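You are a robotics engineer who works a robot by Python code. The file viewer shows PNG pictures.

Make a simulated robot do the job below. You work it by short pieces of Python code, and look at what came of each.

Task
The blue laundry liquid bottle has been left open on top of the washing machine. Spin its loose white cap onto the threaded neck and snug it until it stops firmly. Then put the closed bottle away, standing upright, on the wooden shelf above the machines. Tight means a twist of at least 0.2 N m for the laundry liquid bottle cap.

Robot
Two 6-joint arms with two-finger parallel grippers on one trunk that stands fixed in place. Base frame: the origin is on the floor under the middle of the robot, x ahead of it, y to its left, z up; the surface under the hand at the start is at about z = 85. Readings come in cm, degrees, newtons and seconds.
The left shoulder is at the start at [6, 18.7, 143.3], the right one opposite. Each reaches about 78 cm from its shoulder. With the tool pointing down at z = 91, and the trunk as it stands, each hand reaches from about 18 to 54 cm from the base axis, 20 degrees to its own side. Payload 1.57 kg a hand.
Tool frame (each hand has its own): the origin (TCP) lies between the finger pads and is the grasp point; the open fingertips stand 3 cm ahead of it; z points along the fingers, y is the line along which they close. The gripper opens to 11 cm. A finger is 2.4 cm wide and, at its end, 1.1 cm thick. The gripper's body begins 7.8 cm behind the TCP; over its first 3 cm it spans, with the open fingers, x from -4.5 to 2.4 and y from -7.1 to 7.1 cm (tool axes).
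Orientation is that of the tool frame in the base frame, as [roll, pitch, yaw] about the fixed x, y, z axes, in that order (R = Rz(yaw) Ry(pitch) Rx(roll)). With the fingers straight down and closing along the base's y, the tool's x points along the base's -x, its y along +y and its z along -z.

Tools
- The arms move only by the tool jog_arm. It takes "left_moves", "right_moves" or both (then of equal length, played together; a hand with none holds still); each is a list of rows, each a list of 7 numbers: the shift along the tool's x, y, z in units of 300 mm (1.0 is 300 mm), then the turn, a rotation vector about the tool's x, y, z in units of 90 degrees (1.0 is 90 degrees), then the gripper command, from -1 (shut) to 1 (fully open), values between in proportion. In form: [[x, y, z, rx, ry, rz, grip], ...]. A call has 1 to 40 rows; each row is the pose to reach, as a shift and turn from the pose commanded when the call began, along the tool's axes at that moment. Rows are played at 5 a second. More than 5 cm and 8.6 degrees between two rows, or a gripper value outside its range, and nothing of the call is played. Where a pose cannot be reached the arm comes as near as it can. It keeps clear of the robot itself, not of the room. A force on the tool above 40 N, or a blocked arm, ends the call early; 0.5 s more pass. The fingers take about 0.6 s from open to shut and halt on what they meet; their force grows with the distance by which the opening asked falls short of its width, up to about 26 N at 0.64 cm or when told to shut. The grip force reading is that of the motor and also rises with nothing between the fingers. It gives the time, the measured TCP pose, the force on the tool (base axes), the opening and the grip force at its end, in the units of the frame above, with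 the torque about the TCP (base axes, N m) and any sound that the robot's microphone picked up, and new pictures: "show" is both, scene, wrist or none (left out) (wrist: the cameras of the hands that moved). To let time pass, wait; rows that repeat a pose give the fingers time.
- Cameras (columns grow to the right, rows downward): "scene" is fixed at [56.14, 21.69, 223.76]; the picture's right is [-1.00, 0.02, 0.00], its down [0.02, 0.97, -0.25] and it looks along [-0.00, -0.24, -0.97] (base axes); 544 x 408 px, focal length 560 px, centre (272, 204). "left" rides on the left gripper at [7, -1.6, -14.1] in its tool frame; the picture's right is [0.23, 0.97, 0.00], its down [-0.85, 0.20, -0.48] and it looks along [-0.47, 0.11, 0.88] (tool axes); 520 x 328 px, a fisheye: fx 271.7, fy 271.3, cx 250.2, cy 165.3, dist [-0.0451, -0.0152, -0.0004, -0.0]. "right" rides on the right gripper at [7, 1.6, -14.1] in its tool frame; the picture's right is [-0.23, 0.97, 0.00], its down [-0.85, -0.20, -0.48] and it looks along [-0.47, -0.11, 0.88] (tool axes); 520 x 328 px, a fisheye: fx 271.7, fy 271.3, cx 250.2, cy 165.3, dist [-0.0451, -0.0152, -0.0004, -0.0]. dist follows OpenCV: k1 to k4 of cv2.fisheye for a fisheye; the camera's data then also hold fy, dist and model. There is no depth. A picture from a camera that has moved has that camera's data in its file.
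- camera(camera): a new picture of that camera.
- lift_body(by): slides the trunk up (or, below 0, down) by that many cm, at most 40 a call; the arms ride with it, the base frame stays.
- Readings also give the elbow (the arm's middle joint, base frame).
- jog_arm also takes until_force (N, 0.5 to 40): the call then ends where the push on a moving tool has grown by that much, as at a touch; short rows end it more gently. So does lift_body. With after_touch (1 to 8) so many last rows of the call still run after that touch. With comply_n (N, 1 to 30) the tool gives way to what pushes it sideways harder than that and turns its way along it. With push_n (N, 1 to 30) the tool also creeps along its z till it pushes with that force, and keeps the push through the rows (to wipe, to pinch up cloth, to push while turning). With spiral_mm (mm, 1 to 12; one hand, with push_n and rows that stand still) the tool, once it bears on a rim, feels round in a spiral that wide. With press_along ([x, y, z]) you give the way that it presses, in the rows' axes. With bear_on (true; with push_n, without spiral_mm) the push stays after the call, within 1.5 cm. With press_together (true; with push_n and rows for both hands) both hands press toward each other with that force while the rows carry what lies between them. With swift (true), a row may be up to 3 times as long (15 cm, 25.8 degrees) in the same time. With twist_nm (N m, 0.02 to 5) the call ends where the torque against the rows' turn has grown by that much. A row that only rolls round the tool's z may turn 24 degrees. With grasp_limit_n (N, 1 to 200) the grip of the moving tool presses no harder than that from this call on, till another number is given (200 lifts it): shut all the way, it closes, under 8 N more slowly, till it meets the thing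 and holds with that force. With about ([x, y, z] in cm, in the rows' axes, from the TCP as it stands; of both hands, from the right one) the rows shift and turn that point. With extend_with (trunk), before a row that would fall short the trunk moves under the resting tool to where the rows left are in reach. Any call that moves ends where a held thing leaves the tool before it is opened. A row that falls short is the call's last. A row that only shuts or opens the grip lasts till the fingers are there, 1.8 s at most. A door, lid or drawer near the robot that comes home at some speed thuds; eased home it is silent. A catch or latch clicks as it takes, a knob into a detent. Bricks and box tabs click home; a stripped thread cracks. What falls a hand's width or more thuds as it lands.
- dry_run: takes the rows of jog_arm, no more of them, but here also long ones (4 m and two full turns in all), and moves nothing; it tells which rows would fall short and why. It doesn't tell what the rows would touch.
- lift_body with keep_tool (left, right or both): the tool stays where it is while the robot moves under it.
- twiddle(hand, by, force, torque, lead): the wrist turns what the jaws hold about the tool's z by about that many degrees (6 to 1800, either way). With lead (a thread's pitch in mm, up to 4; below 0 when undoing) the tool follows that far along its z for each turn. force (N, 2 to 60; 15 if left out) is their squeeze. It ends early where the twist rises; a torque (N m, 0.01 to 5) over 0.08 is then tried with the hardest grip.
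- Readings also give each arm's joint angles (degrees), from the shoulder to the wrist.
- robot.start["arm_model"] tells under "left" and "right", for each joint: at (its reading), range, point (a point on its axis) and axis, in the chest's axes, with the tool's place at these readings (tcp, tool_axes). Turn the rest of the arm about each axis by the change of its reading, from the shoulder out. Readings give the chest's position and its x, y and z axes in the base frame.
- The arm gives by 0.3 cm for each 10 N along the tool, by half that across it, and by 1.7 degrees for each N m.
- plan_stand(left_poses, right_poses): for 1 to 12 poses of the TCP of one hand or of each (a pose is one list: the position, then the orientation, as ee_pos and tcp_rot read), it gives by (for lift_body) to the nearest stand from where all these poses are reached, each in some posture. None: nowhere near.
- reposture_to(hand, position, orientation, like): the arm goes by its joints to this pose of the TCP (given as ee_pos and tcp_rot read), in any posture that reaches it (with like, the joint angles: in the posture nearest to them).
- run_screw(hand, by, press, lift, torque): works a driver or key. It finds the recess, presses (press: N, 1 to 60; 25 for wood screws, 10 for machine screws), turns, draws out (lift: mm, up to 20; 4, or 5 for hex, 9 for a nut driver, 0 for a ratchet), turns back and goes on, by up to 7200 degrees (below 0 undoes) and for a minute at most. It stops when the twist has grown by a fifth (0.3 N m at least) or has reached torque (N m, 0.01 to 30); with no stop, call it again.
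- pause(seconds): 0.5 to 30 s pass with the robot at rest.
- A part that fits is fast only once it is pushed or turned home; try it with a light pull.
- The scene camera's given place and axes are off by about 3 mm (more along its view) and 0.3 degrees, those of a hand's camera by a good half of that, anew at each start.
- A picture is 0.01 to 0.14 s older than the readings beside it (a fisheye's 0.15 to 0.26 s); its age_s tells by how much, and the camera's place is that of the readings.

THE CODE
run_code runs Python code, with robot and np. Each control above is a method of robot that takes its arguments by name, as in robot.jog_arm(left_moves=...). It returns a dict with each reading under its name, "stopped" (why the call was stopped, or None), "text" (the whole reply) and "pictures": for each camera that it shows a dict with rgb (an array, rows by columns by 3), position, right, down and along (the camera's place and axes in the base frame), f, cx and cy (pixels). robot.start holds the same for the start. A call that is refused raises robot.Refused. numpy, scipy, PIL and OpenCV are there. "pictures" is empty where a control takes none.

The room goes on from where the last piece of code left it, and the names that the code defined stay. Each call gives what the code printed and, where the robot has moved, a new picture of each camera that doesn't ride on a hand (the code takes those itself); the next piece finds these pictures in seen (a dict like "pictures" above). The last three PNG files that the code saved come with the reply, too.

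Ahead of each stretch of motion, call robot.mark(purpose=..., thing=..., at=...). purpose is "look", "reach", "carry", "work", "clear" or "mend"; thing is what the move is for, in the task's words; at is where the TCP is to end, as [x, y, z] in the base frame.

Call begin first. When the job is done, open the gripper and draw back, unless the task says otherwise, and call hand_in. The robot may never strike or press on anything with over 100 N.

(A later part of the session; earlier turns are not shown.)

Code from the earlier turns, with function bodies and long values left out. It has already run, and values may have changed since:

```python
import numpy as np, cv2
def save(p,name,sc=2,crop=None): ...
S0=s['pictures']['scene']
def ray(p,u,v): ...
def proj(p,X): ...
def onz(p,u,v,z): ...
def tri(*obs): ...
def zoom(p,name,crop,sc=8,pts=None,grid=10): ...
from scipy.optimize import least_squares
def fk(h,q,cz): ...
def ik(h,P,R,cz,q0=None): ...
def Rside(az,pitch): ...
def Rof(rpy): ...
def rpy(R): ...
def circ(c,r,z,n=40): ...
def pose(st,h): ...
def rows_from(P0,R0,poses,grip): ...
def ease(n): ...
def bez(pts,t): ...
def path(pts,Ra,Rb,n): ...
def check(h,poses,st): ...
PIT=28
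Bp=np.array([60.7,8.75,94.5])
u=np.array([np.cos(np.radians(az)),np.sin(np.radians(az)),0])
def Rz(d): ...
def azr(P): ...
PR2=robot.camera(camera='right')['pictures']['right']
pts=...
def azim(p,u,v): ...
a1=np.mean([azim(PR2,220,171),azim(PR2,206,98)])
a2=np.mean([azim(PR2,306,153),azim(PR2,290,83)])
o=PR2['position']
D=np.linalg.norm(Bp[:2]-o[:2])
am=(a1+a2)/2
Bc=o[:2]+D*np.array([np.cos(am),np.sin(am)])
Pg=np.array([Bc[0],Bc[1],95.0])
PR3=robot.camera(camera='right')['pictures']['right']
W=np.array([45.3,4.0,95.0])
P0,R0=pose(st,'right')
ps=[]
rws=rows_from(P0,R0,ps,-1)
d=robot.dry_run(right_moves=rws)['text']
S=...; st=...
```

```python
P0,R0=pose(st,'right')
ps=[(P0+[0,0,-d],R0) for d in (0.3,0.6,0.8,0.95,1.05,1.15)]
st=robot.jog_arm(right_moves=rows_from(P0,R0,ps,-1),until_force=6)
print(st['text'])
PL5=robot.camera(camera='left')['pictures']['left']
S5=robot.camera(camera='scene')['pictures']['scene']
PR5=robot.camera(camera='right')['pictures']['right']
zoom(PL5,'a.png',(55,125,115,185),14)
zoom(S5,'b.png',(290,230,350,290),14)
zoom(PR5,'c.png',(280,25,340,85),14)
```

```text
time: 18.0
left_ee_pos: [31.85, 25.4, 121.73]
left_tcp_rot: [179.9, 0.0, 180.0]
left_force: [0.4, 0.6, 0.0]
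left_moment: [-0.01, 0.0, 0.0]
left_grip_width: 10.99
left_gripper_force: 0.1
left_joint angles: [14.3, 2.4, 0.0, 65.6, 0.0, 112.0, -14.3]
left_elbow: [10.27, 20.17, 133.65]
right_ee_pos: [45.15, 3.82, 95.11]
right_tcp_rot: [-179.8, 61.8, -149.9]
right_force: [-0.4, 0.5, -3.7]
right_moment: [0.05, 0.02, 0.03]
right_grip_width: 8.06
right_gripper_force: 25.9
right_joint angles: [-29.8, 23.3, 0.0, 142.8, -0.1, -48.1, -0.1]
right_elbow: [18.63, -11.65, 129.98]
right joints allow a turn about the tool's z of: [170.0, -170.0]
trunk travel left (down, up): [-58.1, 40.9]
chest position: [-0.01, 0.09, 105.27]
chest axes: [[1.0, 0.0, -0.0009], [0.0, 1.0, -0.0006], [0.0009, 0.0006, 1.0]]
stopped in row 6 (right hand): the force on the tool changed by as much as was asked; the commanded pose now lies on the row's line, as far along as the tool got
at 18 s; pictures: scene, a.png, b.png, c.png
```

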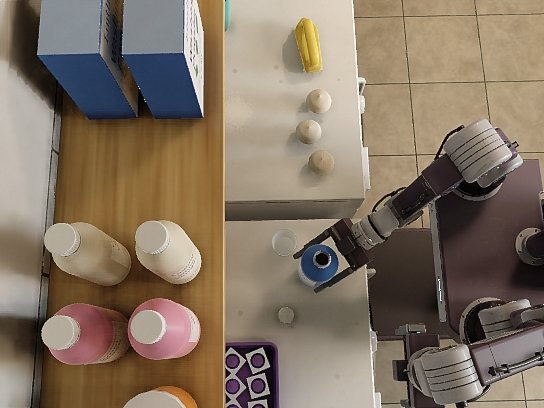

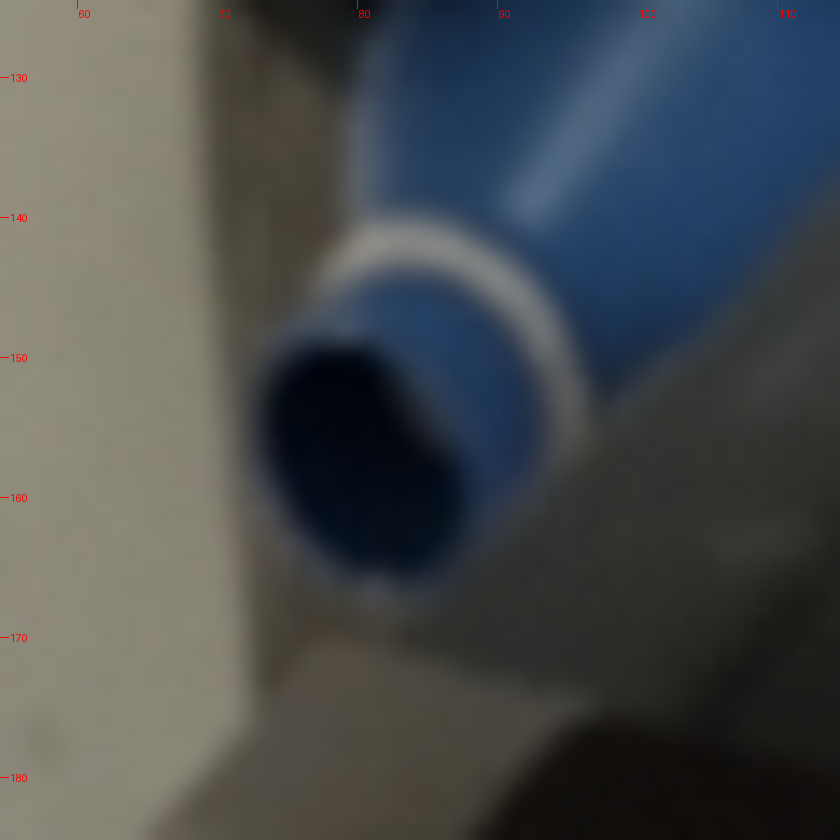

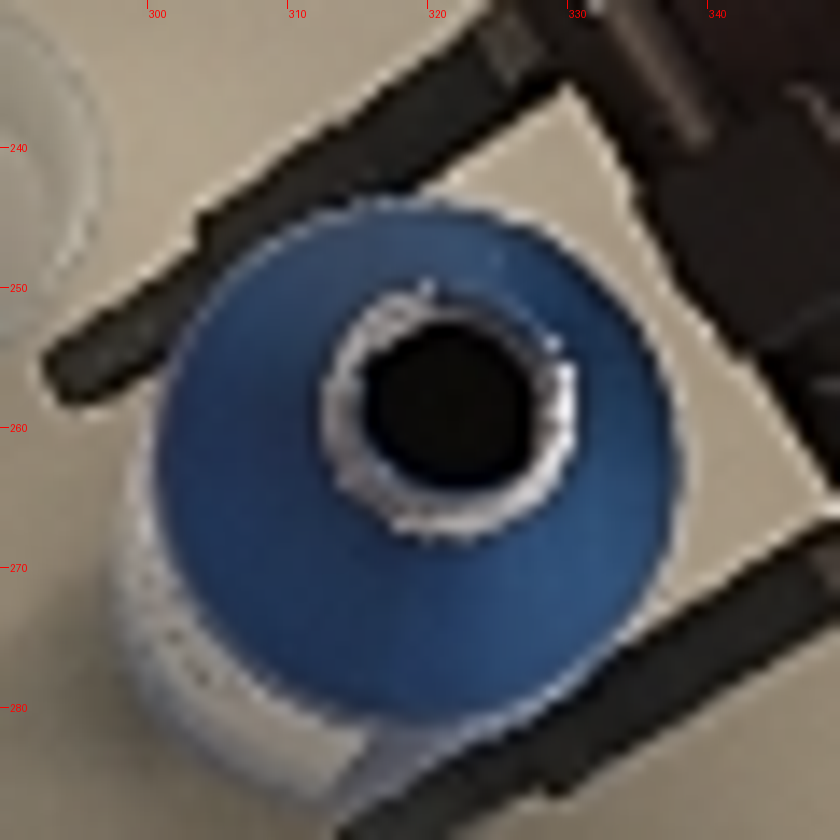

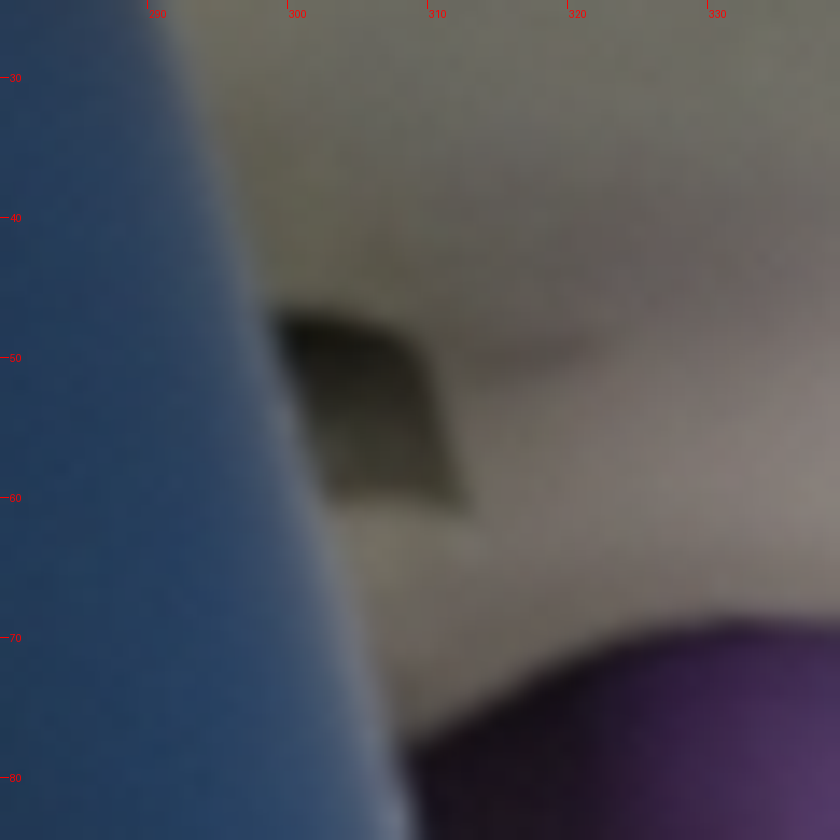

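```python
print('neck',tri((S5,321.7,258.4),(PL5,80.2,157.3)))
def hit_vert(p,u,v,c,off=0):
    o,d=ray(p,u,v);h=np.linalg.norm(d[:2]);t=((np.array(c[:2])-o[:2])@d[:2]/h-off)/h;return o+t*d
print(hit_vert(PL5,80.2,157.3,(45.15,3.82)))
C=np.array([52.4,14.25])
print(hit_vert(PR5,310,51.5,C),hit_vert(PR5,314,64,C), hit_vert(PR5,299.5,46.7,C,1.6),hit_vert(PR5,303,60.2,C,1.6))
pts=np.vstack([circ(C,1.85,85),circ(C,1.85,86.5)])
zoom(PR5,'c.png',(270,25,330,85),14,proj(PR5,pts))
zoom(PR2,'b.png',(285,0,355,40),14,proj(PR2,pts))
zoom(PL5,'a.png',(150,130,210,190),12,proj(PL5,pts))
P0,R0=pose(st,'left')
Rc=Rside(0,90);Pabove=np.array([C[0],C[1],94.0])
ps=path([P0,[50,19,116],[C[0]+0.5,C[1]+1,106],Pabove],R0,Rc,14)
check('left',ps,st)
g6=2*6.0/11-1
rws=rows_from(P0,R0,ps,list(np.linspace(1,g6,8))+[g6]*6)
print(robot.dry_run(left_moves=rws+rows_from(P0,R0,[(np.array([C[0],C[1],88.2]),Rc)],g6))['text'])
```

```text
neck (array([ 45.08,   3.72, 106.54]), [0.44, 0.44])
[ 44.76   3.44 106.72]
[51.28 15.5  85.09] [51.26 15.53 86.59] [50.7  13.79 84.91] [50.73 13.76 86.45]
[ 33.67  24.75 121.12] [ 12.   5.   0.  63.  -0. 111. -12.] 0.0 cam [ 26.67  23.12 135.22]
[ 36.2   23.81 120.16] [  9.  10.   0.  60.  -0. 110.  -9.] 0.0 cam [ 29.2   22.19 134.26]
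[ 39.1   22.67 118.83] [  7.  15.   0.  56.  -0. 109.  -7.] 0.0 cam [ 32.1   21.05 132.93]
[ 42.06  21.42 117.15] [  4.  21.   0.  52.  -0. 107.  -4.] 0.0 cam [ 35.06  19.8  131.25]
[ 44.82  20.15 115.13] [  2.  26.   0.  48.  -0. 106.  -2.] 0.0 cam [ 37.82  18.53 129.23]
[ 47.2   18.92 112.8 ] [  0.  31.   0.  45.  -0. 104.  -0.] 0.0 cam [ 40.2   17.31 126.89]
[ 49.12  17.8  110.22] [ -1.  35.   0.  45.  -0. 100.   1.] 0.0 cam [ 42.12  16.19 124.31]
[ 50.54  16.82 107.47] [-3. 37.  0. 47. -0. 96.  3.] 0.0 cam [ 43.54  15.21 121.57]
[ 51.49  16.01 104.66] [-4. 39.  0. 51. -0. 91.  4.] 0.0 cam [ 44.49  14.4  118.76]
[ 52.07  15.37 101.9 ] [-4. 40.  0. 55. -0. 85.  4.] 0.0 cam [ 45.07  13.76 116.  ]
[52.35 14.89 99.32] [-5. 41.  0. 59.  0. 80.  5.] 0.0 cam [ 45.35  13.29 113.42]
[52.45 14.57 97.05] [-5. 42.  0. 63.  0. 76.  5.] 0.0 cam [ 45.45  12.97 111.15]
[52.44 14.36 95.23] [-5. 42.  0. 66.  0. 72.  5.] 0.0 cam [ 45.44  12.76 109.33]
[52.4  14.25 94.  ] [-6. 43.  0. 67.  0. 70.  6.] 0.0 cam [ 45.4   12.65 108.1 ]
every row is in reach
at 18 s; pictures: scene, c.png, b.png, a.png
```

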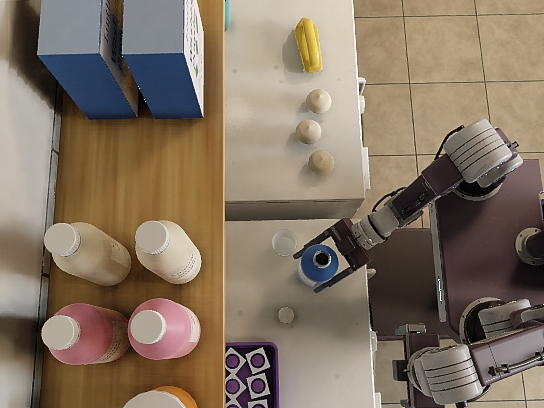

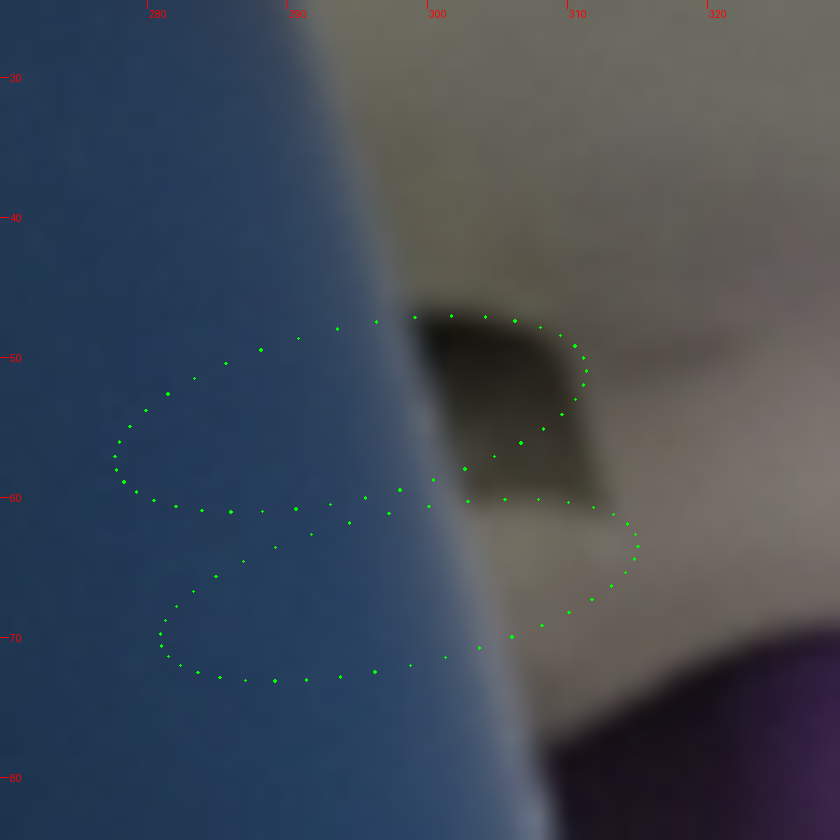

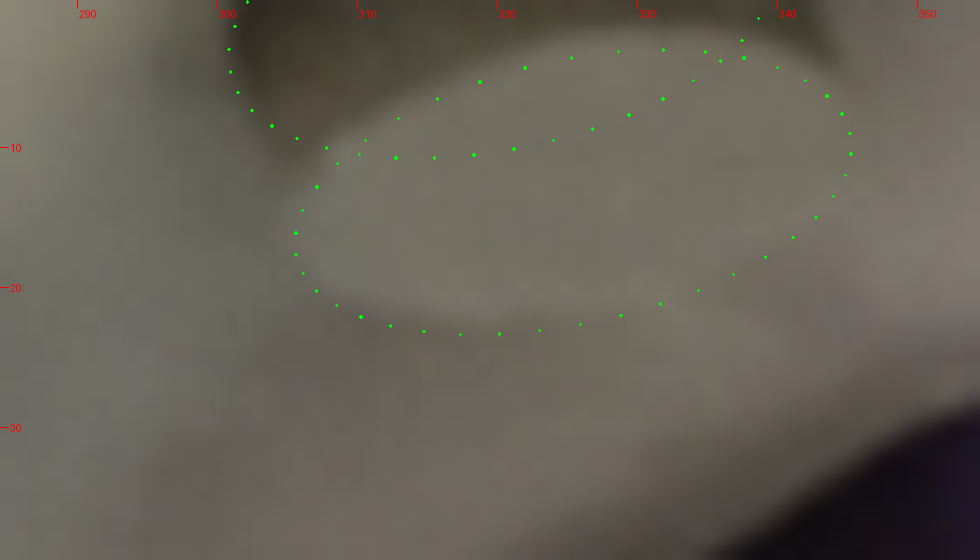

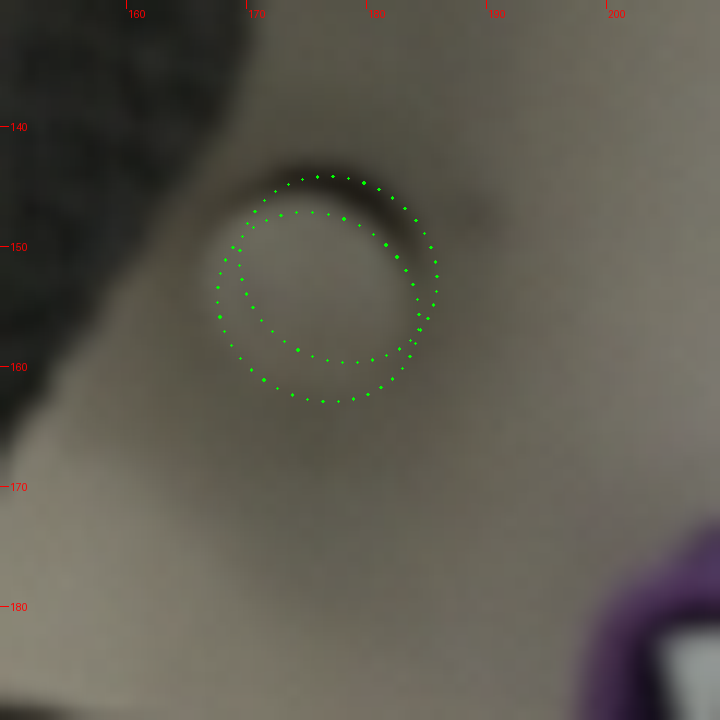

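```python
C=np.array([52.33,14.18]);Pabove=np.array([C[0],C[1],91.5])
ps=path([P0,[50,19,116],[C[0]+0.5,C[1]+1,105],Pabove],R0,Rc,15)
rws=rows_from(P0,R0,ps,list(np.linspace(1,g6,8))+[g6]*7)
robot.mark(purpose="reach",thing="white cap",at=[float(C[0]),float(C[1]),88.2])
st=robot.jog_arm(left_moves=rws)
print(st['text'])
PL6=robot.camera(camera='left')['pictures']['left']
PR6=robot.camera(camera='right')['pictures']['right']
P0,R0=pose(st,'left')
w=st['left_grip_width']/2
tips=np.array([P0+R0@np.array([x,y,3]) for x in (-1.2,-.6,0,.6,1.2) for y in (-w,w)])
pts=np.vstack([circ(C,1.85,84.95),circ(C,1.85,86.45),tips])
zoom(PL6,'a.png',(130,40,390,220),5,proj(PL6,pts))
zoom(PR6,'b.png',(260,20,400,130),8,proj(PR6,pts))
save(PL6,'l.png')
```

```text
time: 22.1
left_ee_pos: [52.37, 14.05, 91.65]
left_tcp_rot: [179.8, -0.1, -179.9]
left_force: [-0.3, -0.1, 0.1]
left_moment: [-0.02, 0.0, -0.03]
left_grip_width: 5.99
left_gripper_force: 0.1
left_joint angles: [-6.0, 43.9, 0.0, 70.8, -0.2, 65.4, 6.1]
left_elbow: [28.28, 16.53, 123.66]
right_ee_pos: [45.23, 3.74, 95.05]
right_tcp_rot: [-179.6, 61.8, -149.2]
right_force: [1.2, -0.5, -5.2]
right_moment: [0.02, -0.02, 0.01]
right_grip_width: 8.06
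right_gripper_force: 26.0
right_joint angles: [-29.5, 23.3, 0.0, 142.9, -0.9, -48.2, 0.0]
right_elbow: [18.87, -11.74, 130.0]
left joints allow a turn about the tool's z of: [170.0, -160.0]
trunk travel left (down, up): [-58.1, 40.9]
chest position: [0.16, 0.01, 105.27]
chest axes: [[1.0, 0.0, -0.0019], [0.0, 1.0, -0.0003], [0.0019, 0.0003, 1.0]]
at 22 s; pictures: scene, a.png, b.png, l.png
```

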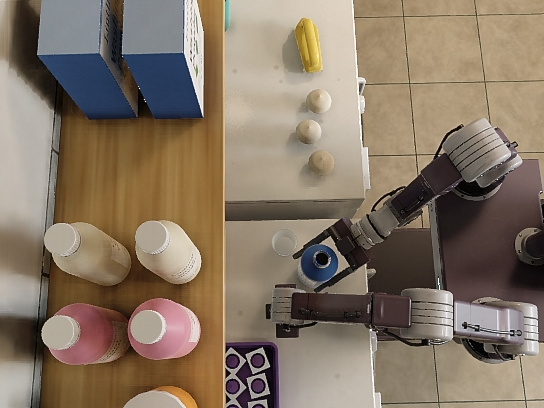

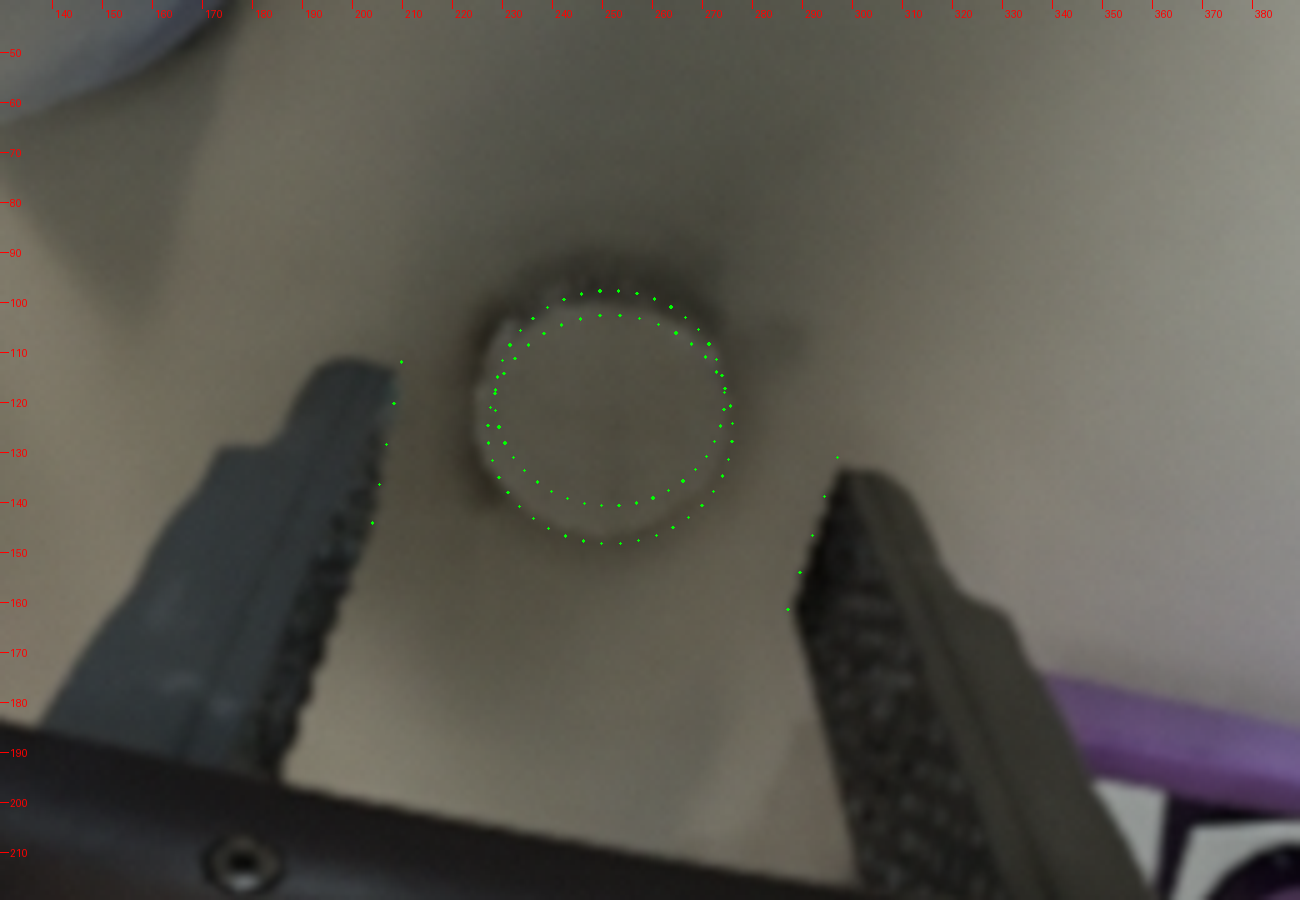

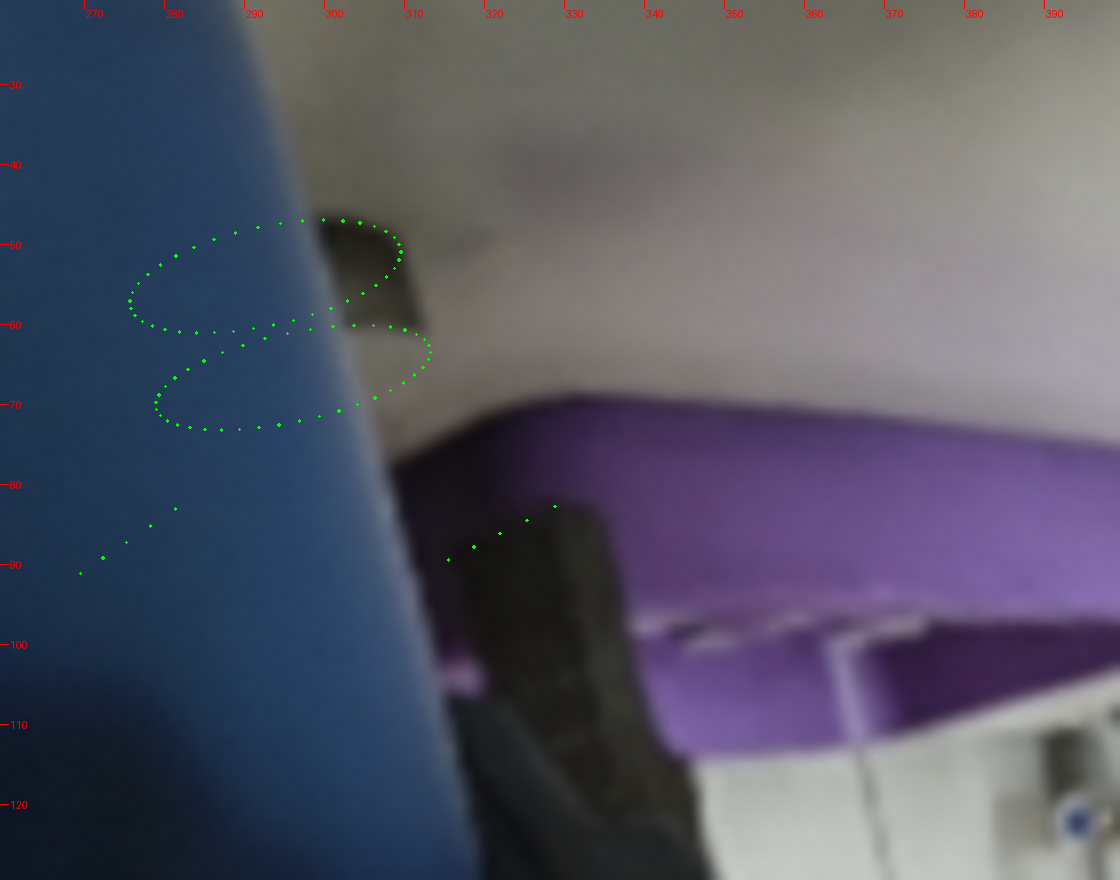

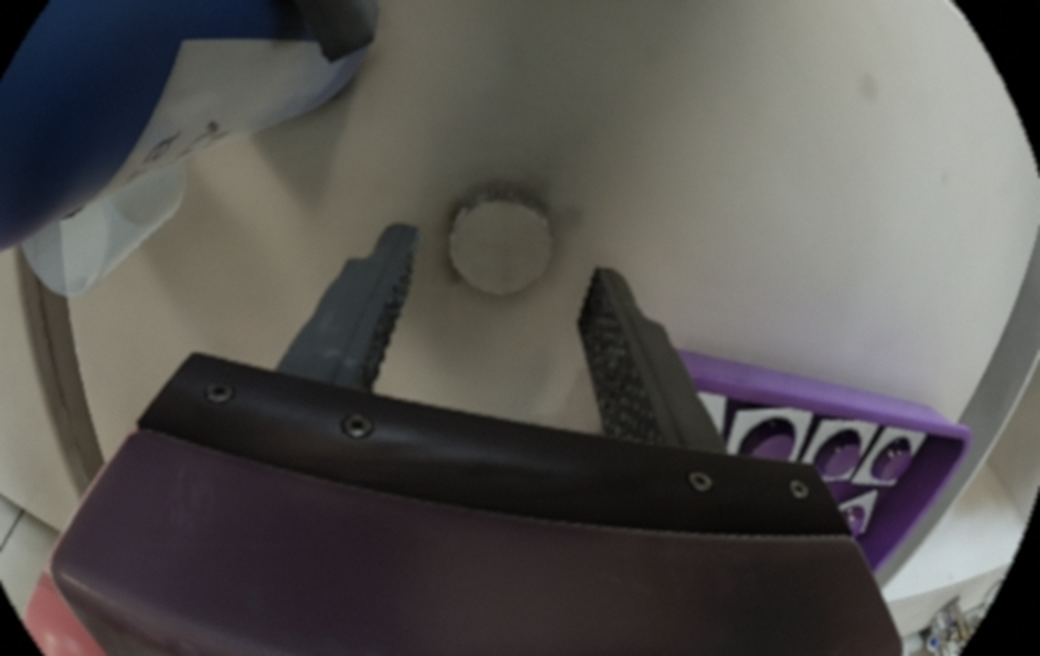

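```python
P0,R0=pose(st,'left');PRh,RRh=pose(st,'right')
T=np.array([52.23,14.1,88.25])
ps=path([P0,T],R0,R0,6)
lw=rows_from(P0,R0,ps+[ps[-1]],[g6]*6+[-1])
pr=path([PRh,PRh+[0,0,-0.15]],RRh,RRh,6)
rw=rows_from(PRh,RRh,pr+[pr[-1]],-1)
st=robot.jog_arm(left_moves=lw,right_moves=rw)
print(st['text'])
PL7=robot.camera(camera='left')['pictures']['left']
PR7=robot.camera(camera='right')['pictures']['right']
S7=robot.camera(camera='scene')['pictures']['scene']
P0,R0=pose(st,'left');Ppick,Rpick=P0,R0
pts=np.vstack([circ(P0,1.85,84.95),circ(P0,1.85,86.45)])
zoom(PL7,'a.png',(170,70,330,200),7,proj(PL7,pts))
zoom(PR7,'b.png',(260,20,400,130),8,proj(PR7,pts))
zoom(S7,'c.png',(290,230,350,290),14)
```

```text
time: 24.1
left_ee_pos: [52.07, 14.03, 88.23]
left_tcp_rot: [179.9, -0.2, -179.8]
left_force: [-0.6, -0.2, 0.2]
left_moment: [0.03, 0.04, 0.0]
left_grip_width: 3.67
left_gripper_force: 26.1
left_joint angles: [-5.9, 46.4, 0.0, 74.3, -0.1, 59.4, 6.0]
left_elbow: [28.8, 16.3, 122.57]
right_ee_pos: [45.22, 3.75, 95.04]
right_tcp_rot: [-179.9, 61.9, -149.6]
right_force: [1.2, -1.0, 2.3]
right_moment: [0.06, 0.12, 0.0]
right_grip_width: 8.06
right_gripper_force: 25.9
right_joint angles: [-29.4, 23.4, 0.0, 142.8, -1.1, -48.1, 0.2]
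right_elbow: [18.87, -11.74, 130.0]
left joints allow a turn about the tool's z of: [170.0, -160.0]
right joints allow a turn about the tool's z of: [170.0, -170.0]
trunk travel left (down, up): [-58.1, 40.9]
chest position: [0.11, -0.01, 105.28]
chest axes: [[1.0, 0.0, -0.0014], [0.0, 1.0, -0.0001], [0.0014, 0.0001, 1.0]]
at 24 s; pictures: scene, a.png, b.png, c.png
```

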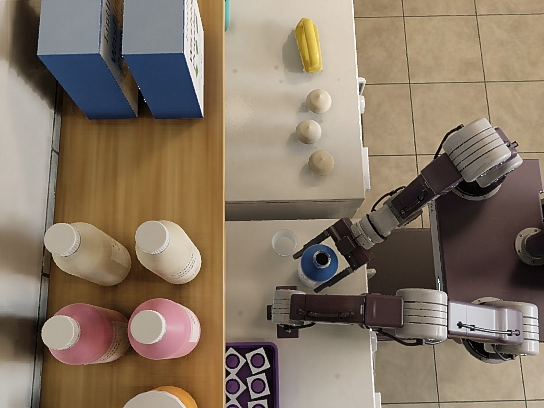

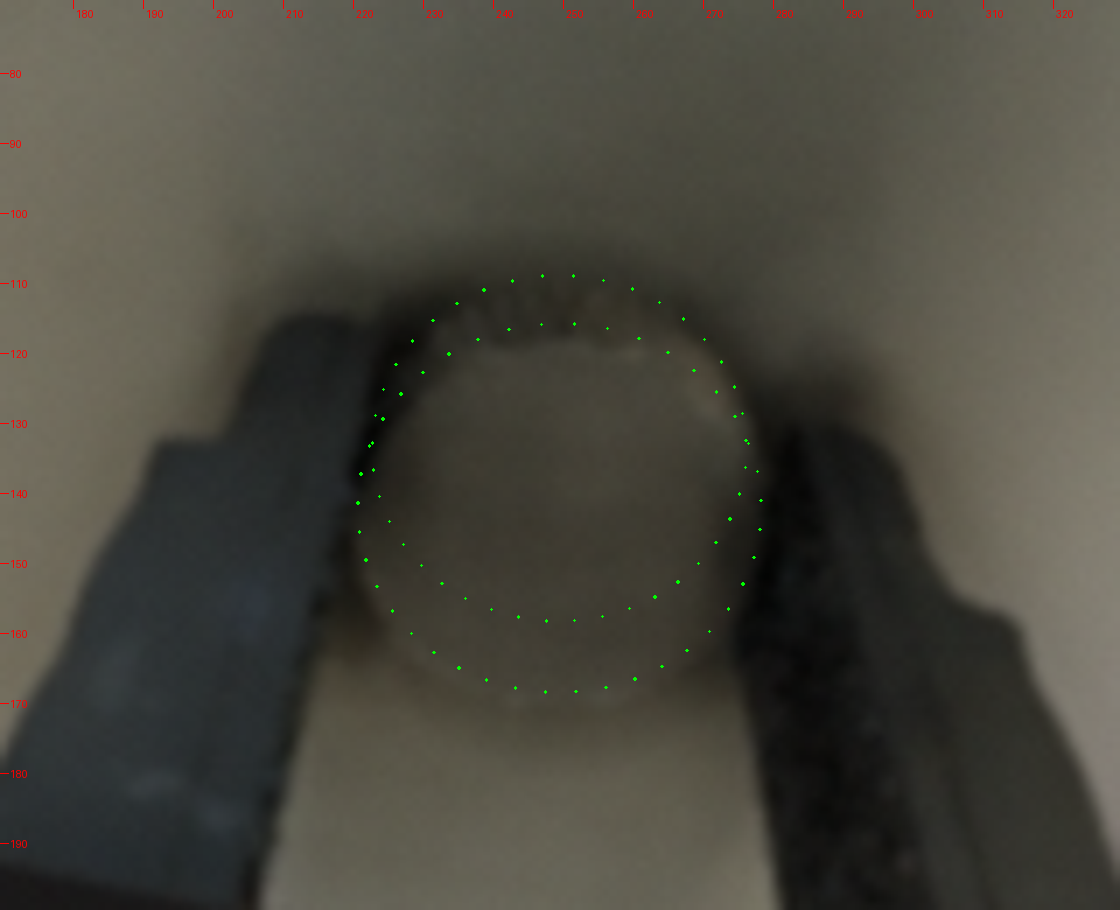

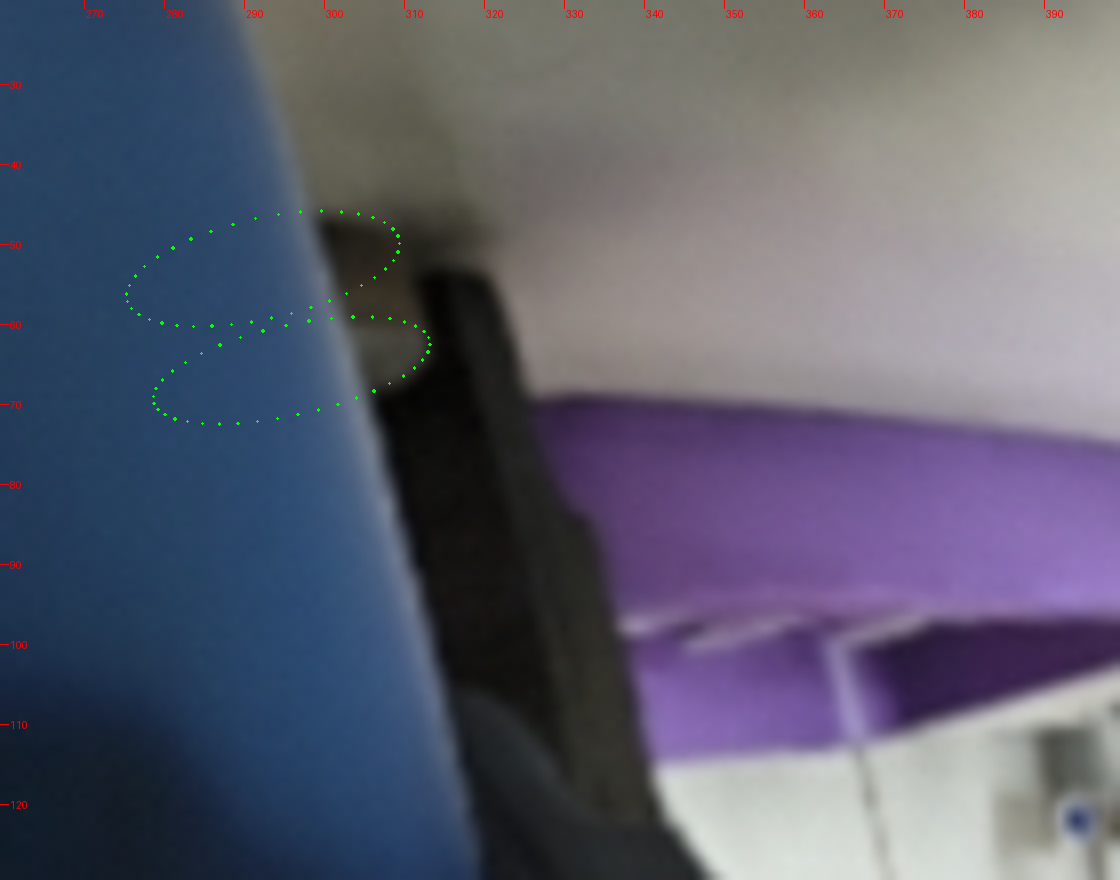

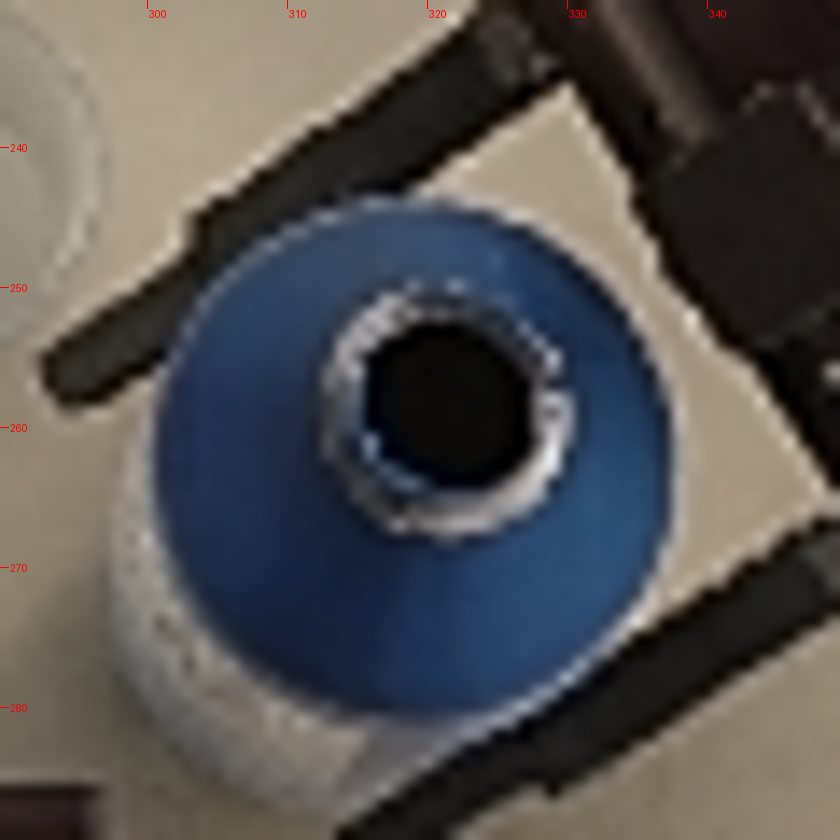

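```python
print(onz(S7,321.4,258.3,106.6),onz(S0,286,314.5,86.45),onz(S0,249.2,283.8,106.6))
N=np.array([44.9,3.55,106.6]);H=np.array([N[0],N[1],113.3])
ps=[]
n=22
for i,t in enumerate(ease(n)):
    P=bez([P0,P0+[0,0,12],P0+[-0.5,-0.5,24],[48,8,114.5],H],t)
    k=np.clip((i+1-3)/(n-3),0,1);k=0.75*k+0.25*(3*k*k-2*k**3)
    ps.append((P,Rside(0,90)@Rz(-138*k)))
check('left',ps,st)
print([ (round(float(np.linalg.norm(p[:2]-N[:2])),1),round(float(p[2]-3.3),1)) for p,_ in ps])
rws=rows_from(P0,R0,ps,-1)
more=[(np.array([N[0],N[1],109]),Rside(0,90)@Rz(a)) for a in (-138,-60,0,60,120,180)]
print(robot.dry_run(left_moves=rws+rows_from(P0,R0,more,-1))['text'])
```

```text
[ 45.41   4.07 106.6 ] [52.63 14.48 86.45] [ 60.65   9.12 106.6 ]
[52.07 14.03 89.18] [-6. 45.  0. 74.  0. 61.  6.] 0.0 cam [ 45.07  12.43 103.28]
[52.06 14.02 90.48] [-6. 44.  0. 73.  0. 63.  6.] 0.0 cam [ 45.06  12.42 104.58]
[52.05 14.   92.08] [-6. 43.  0. 71.  0. 66.  6.] 0.0 cam [ 45.05  12.4  106.18]
[52.01 13.96 93.94] [-6. 42.  0. 69.  0. 69. 12.] 0.0 cam [ 45.2   11.67 108.04]
[51.95 13.87 95.99] [-6. 41.  0. 67.  0. 73. 18.] 0.0 cam [ 45.43  10.86 110.09]
[51.84 13.74 98.16] [-6. 40.  0. 63.  0. 77. 25.] 0.0 cam [ 45.72   9.98 112.26]
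[ 51.69  13.53 100.38] [-7. 39.  0. 60.  0. 81. 32.] 0.0 cam [ 46.08   9.05 114.48]
[ 51.48  13.22 102.58] [-7. 39.  0. 55.  0. 86. 40.] 0.0 cam [ 46.49   8.06 116.68]
[ 51.2   12.82 104.69] [-8. 39.  0. 51.  0. 91. 48.] 0.0 cam [ 46.95   7.03 118.79]
[ 50.84  12.31 106.63] [-8. 39.  0. 46.  0. 95. 57.] 0.0 cam [ 47.43   5.99 120.73]
[ 50.42  11.68 108.36] [ -9.  40.   0.  40.   0. 100.  66.] 0.0 cam [ 47.92   4.95 122.46]
[ 49.92  10.95 109.85] [-10.  40.   0.  35.   0. 104.  75.] 0.0 cam [ 48.41   3.93 123.95]
[ 49.37  10.14 111.07] [-11.  41.   0.  31.   0. 108.  84.] 0.0 cam [ 48.87   2.98 125.17]
[ 48.78   9.26 112.01] [-13.  42.   0.  27.   0. 111.  94.] 0.0 cam [ 49.3    2.1  126.11]
[ 48.17   8.35 112.7 ] [-14.  42.   0.  26.   0. 113. 103.] 0.0 cam [ 49.68   1.33 126.8 ]
[ 47.56   7.44 113.16] [-15.  41.   0.  26.   0. 113. 112.] 0.0 cam [ 50.02   0.7  127.26]
[ 46.96   6.56 113.42] [-17.  40.   0.  28.   0. 112. 121.] 0.0 cam [ 50.3    0.21 127.52]
[ 46.41   5.74 113.54] [-18.  38.   0.  31.   0. 111. 130.] 0.0 cam [ 50.54  -0.13 127.64]
[ 45.91   5.02 113.54] [-19.  37.   0.  33.   0. 110. 138.] 0.0 cam [ 50.74  -0.3  127.64]
[ 45.49   4.4  113.48] [-20.  36.   0.  36.   0. 109. 146.] 0.0 cam [ 50.9   -0.32 127.58]
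[ 45.15   3.91 113.39] [-21.  35.   0.  37.   0. 108. 153.] 0.0 cam [ 51.04  -0.2  127.49]
[ 44.9    3.55 113.3 ] [-21.  34.   0.  39.   0. 107. 159.] 0.0 cam [ 51.17   0.06 127.4 ]
[(12.7, 85.9), (12.7, 87.2), (12.7, 88.8), (12.6, 90.6), (12.5, 92.7), (12.3, 94.9), (12.1, 97.1), (11.7, 99.3), (11.2, 101.4), (10.6, 103.3), (9.8, 105.1), (8.9, 106.5), (8.0, 107.8), (6.9, 108.7), (5.8, 109.4), (4.7, 109.9), (3.7, 110.1), (2.7, 110.2), (1.8, 110.2), (1.0, 110.2), (0.4, 110.1), (0.0, 110.0)]
left hand would fall short: row 28 (row 28: joint 6 at its end (1 is at the shoulder); short by 0.2 cm and 28.0 degrees; another posture of the arm reaches the last pose; with extend_with the robot looks for a place from which the rows are in reach)
at 24 s; pictures: scene
```

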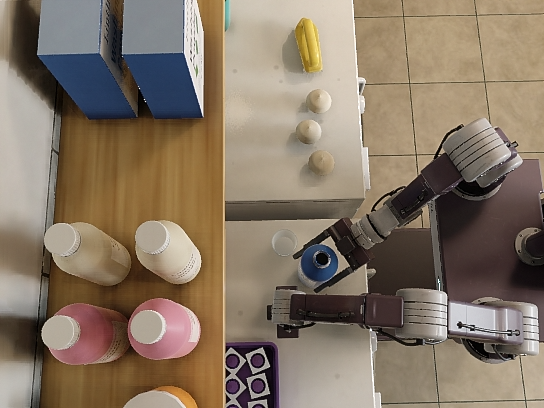

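```python
robot.mark(purpose="carry",thing="white cap",at=[44.9,3.55,109.5])
st=robot.jog_arm(left_moves=rws)
print(st['text'])
PL8=robot.camera(camera='left')['pictures']['left']
P0,R0=pose(st,'left')
def tcirc(P,R,r,z,n=40,c=(0,0)):
    a=np.linspace(0,2*np.pi,n,endpoint=False);return P+np.stack([c[0]+r*np.cos(a),c[1]+r*np.sin(a),np.full(n,z)],1)@R.T
pts=np.vstack([circ(N,1.55,106.6),circ(N,1.95,105),circ(N,4.15,99),tcirc(P0,R0,1.85,1.8),tcirc(P0,R0,1.85,3.3)])
zoom(PL8,'a.png',(170,40,330,200),7,proj(PL8,pts))
save(PL8,'l.png')
```

```text
time: 28.9
left_ee_pos: [45.03, 3.84, 113.44]
left_tcp_rot: [-180.0, -0.1, -42.3]
left_force: [-0.2, -0.7, -0.7]
left_moment: [-0.01, 0.03, -0.02]
left_grip_width: 3.67
left_gripper_force: 26.0
left_joint angles: [-21.1, 33.0, 0.0, 40.5, 0.1, 106.3, 158.9]
left_elbow: [23.16, 11.93, 127.37]
right_ee_pos: [45.22, 3.74, 95.03]
right_tcp_rot: [179.8, 61.9, -149.9]
right_force: [0.2, 0.5, 2.8]
right_moment: [0.13, 0.14, -0.02]
right_grip_width: 8.05
right_gripper_force: 25.6
right_joint angles: [-29.4, 23.4, 0.0, 142.7, -1.2, -48.1, 0.4]
right_elbow: [18.65, -11.77, 130.1]
left joints allow a turn about the tool's z of: [330.0, -10.0]
trunk travel left (down, up): [-58.1, 40.9]
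chest position: [0.14, -0.05, 105.23]
chest axes: [[1.0, 0.0, -0.0011], [0.0, 1.0, 0.0002], [0.0011, -0.0002, 1.0]]
at 29 s; pictures: scene, a.png, l.png
```

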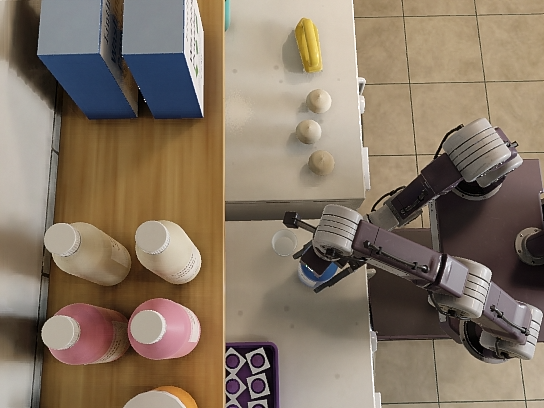

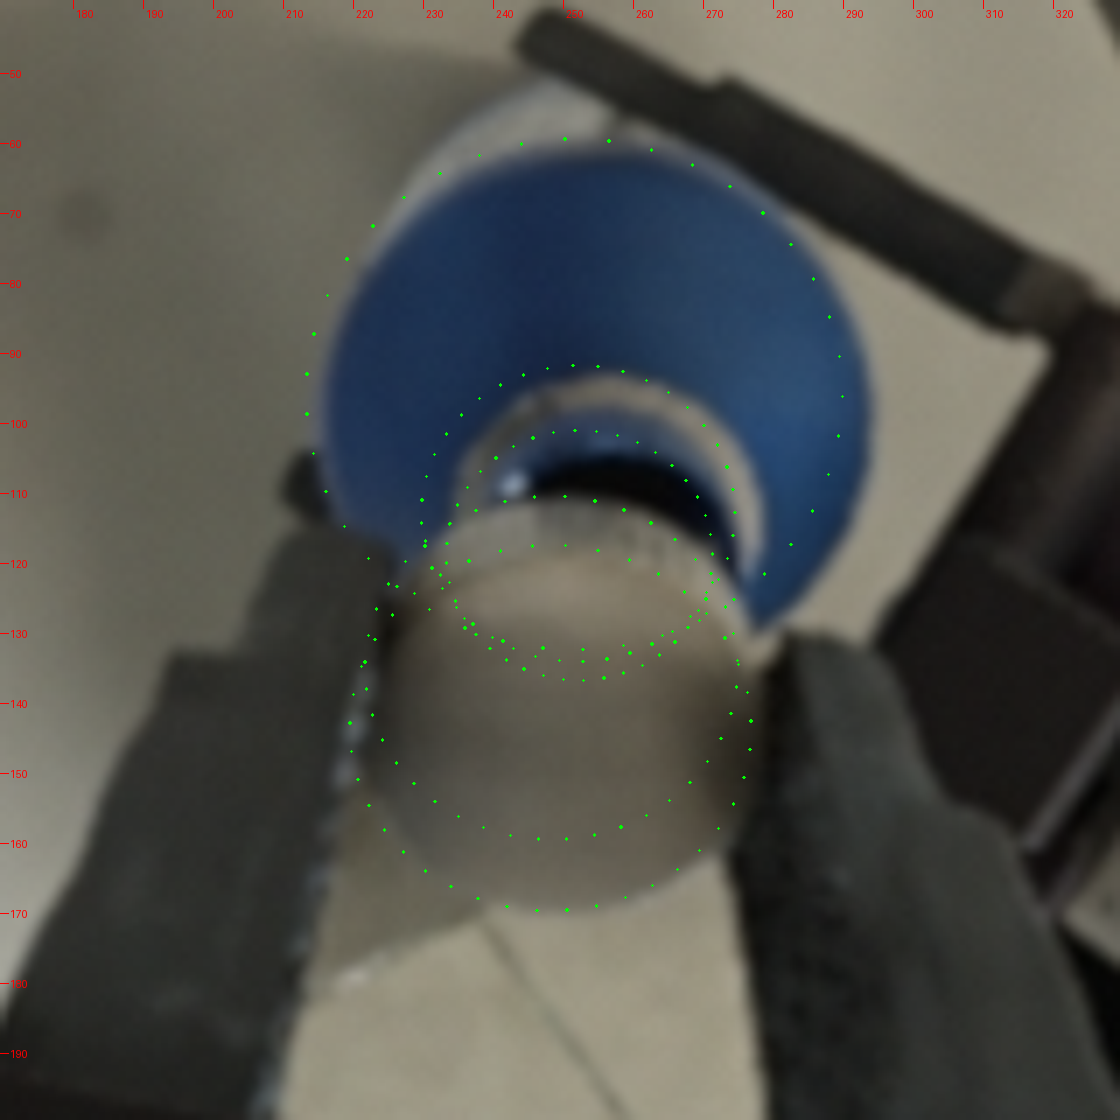

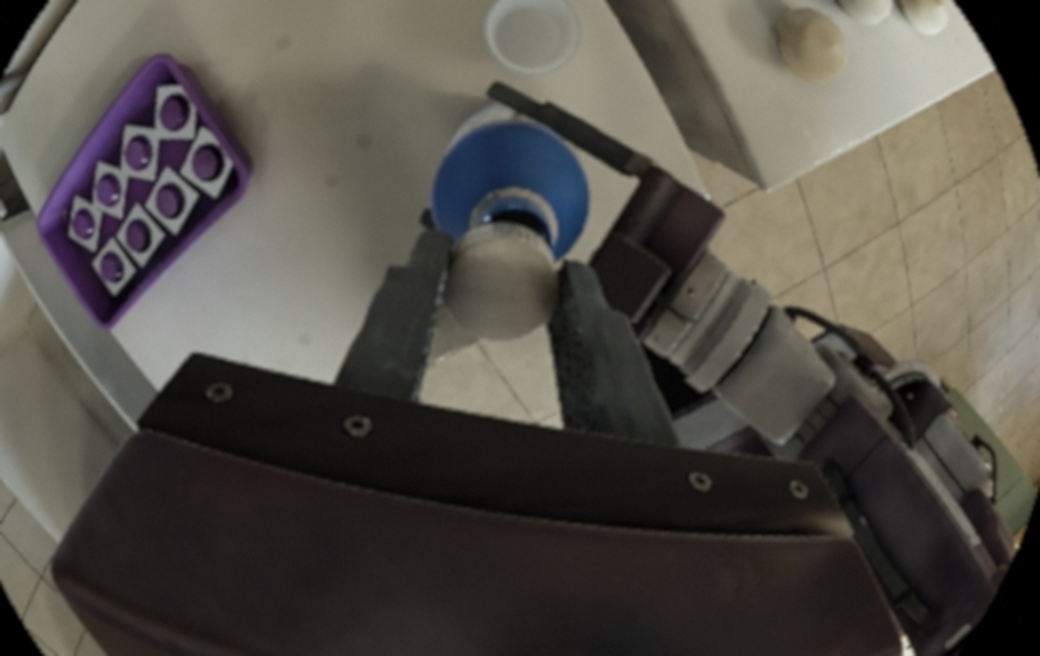

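```python
def fitc(p,uvs,z,c0):
    X=np.array([onz(p,a,b,z)[:2] for a,b in uvs])
    r=least_squares(lambda c:np.linalg.norm(X-c[:2],axis=1)-c[2],[c0[0],c0[1],2]);return r.x,np.abs(r.fun).max()
def px(x,y,crop=(170,40),sc=7): return (crop[0]+x/sc-.5,crop[1]+y/sc-.5)
ring=[px(450,510),px(463,455),px(505,405),px(550,381),px(610,372),px(670,385),px(725,425),px(757,475),px(766,530),px(760,570)]
print('ring',fitc(PL8,ring,105.0,N))
body=[px(322,420),px(330,330),px(328,480),px(873,410),px(862,320),px(820,245),px(750,180),px(860,510),px(820,580)]
print('body',fitc(PL8,body,99.3,N))
capt=[px(560,913),px(480,897),px(410,850),px(650,898),px(715,857),px(560,555),px(480,570),px(650,574),px(720,627)]
print('cap',fitc(PL8,capt,P0[2]-1.78,N),P0)
uv=proj(PL8,N)[0];print(onz(PL8,uv[0]+3.7,uv[1]+1.7,106.6))
print(tri((PL5,80.2,157.3),(PL8,uv[0]+3.7,uv[1]+1.7)))
```

```text
ring (array([44.62,  3.3 ,  1.99]), np.float64(0.034607293324706356))
body (array([44.55,  3.3 ,  4.31]), np.float64(0.10169145506636301))
cap (array([44.92,  3.76,  1.83]), np.float64(0.03570563264138982)) [ 45.03   3.84 113.44]
[ 44.62   3.36 106.6 ]
(array([ 44.71,   3.39, 106.73]), [0.07, 0.07])
at 29 s; pictures: none, as the robot has not moved
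```

```python
T=np.array([44.73,3.41,110.7])
ps=path([P0,T+[0,0,1.2],T],R0,R0,5)
st=robot.jog_arm(left_moves=rows_from(P0,R0,ps,-1))
print(st['text'])
PL9=robot.camera(camera='left')['pictures']['left']
P0,R0=pose(st,'left')
N=np.array([44.62,3.31,106.7])
pts=np.vstack([circ(N,1.99,105),circ(N,4.3,99.3),tcirc(P0,R0,1.85,1.8)])
zoom(PL9,'a.png',(170,40,330,200),7,proj(PL9,pts))
```

```text
time: 30.1
left_ee_pos: [44.65, 3.16, 110.79]
left_tcp_rot: [179.9, -0.2, -42.4]
left_force: [-0.1, 0.0, -0.7]
left_moment: [0.0, -0.01, 0.02]
left_grip_width: 3.67
left_gripper_force: 26.2
left_joint angles: [-21.9, 29.3, 0.0, 53.4, 0.1, 97.1, 159.5]
left_elbow: [21.61, 12.46, 128.64]
right_ee_pos: [45.22, 3.75, 95.03]
right_tcp_rot: [180.0, 61.9, -149.7]
right_force: [1.1, -0.2, 2.9]
right_moment: [0.04, 0.07, -0.04]
right_grip_width: 8.05
right_gripper_force: 26.6
right_joint angles: [-29.4, 23.4, 0.0, 142.7, -1.2, -48.1, 0.4]
right_elbow: [18.65, -11.77, 130.1]
left joints allow a turn about the tool's z of: [330.0, -10.0]
trunk travel left (down, up): [-58.1, 40.9]
chest position: [0.14, -0.05, 105.23]
chest axes: [[1.0, 0.0, -0.0011], [0.0, 1.0, 0.0001], [0.0011, -0.0001, 1.0]]
at 30 s; pictures: scene, a.png
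```

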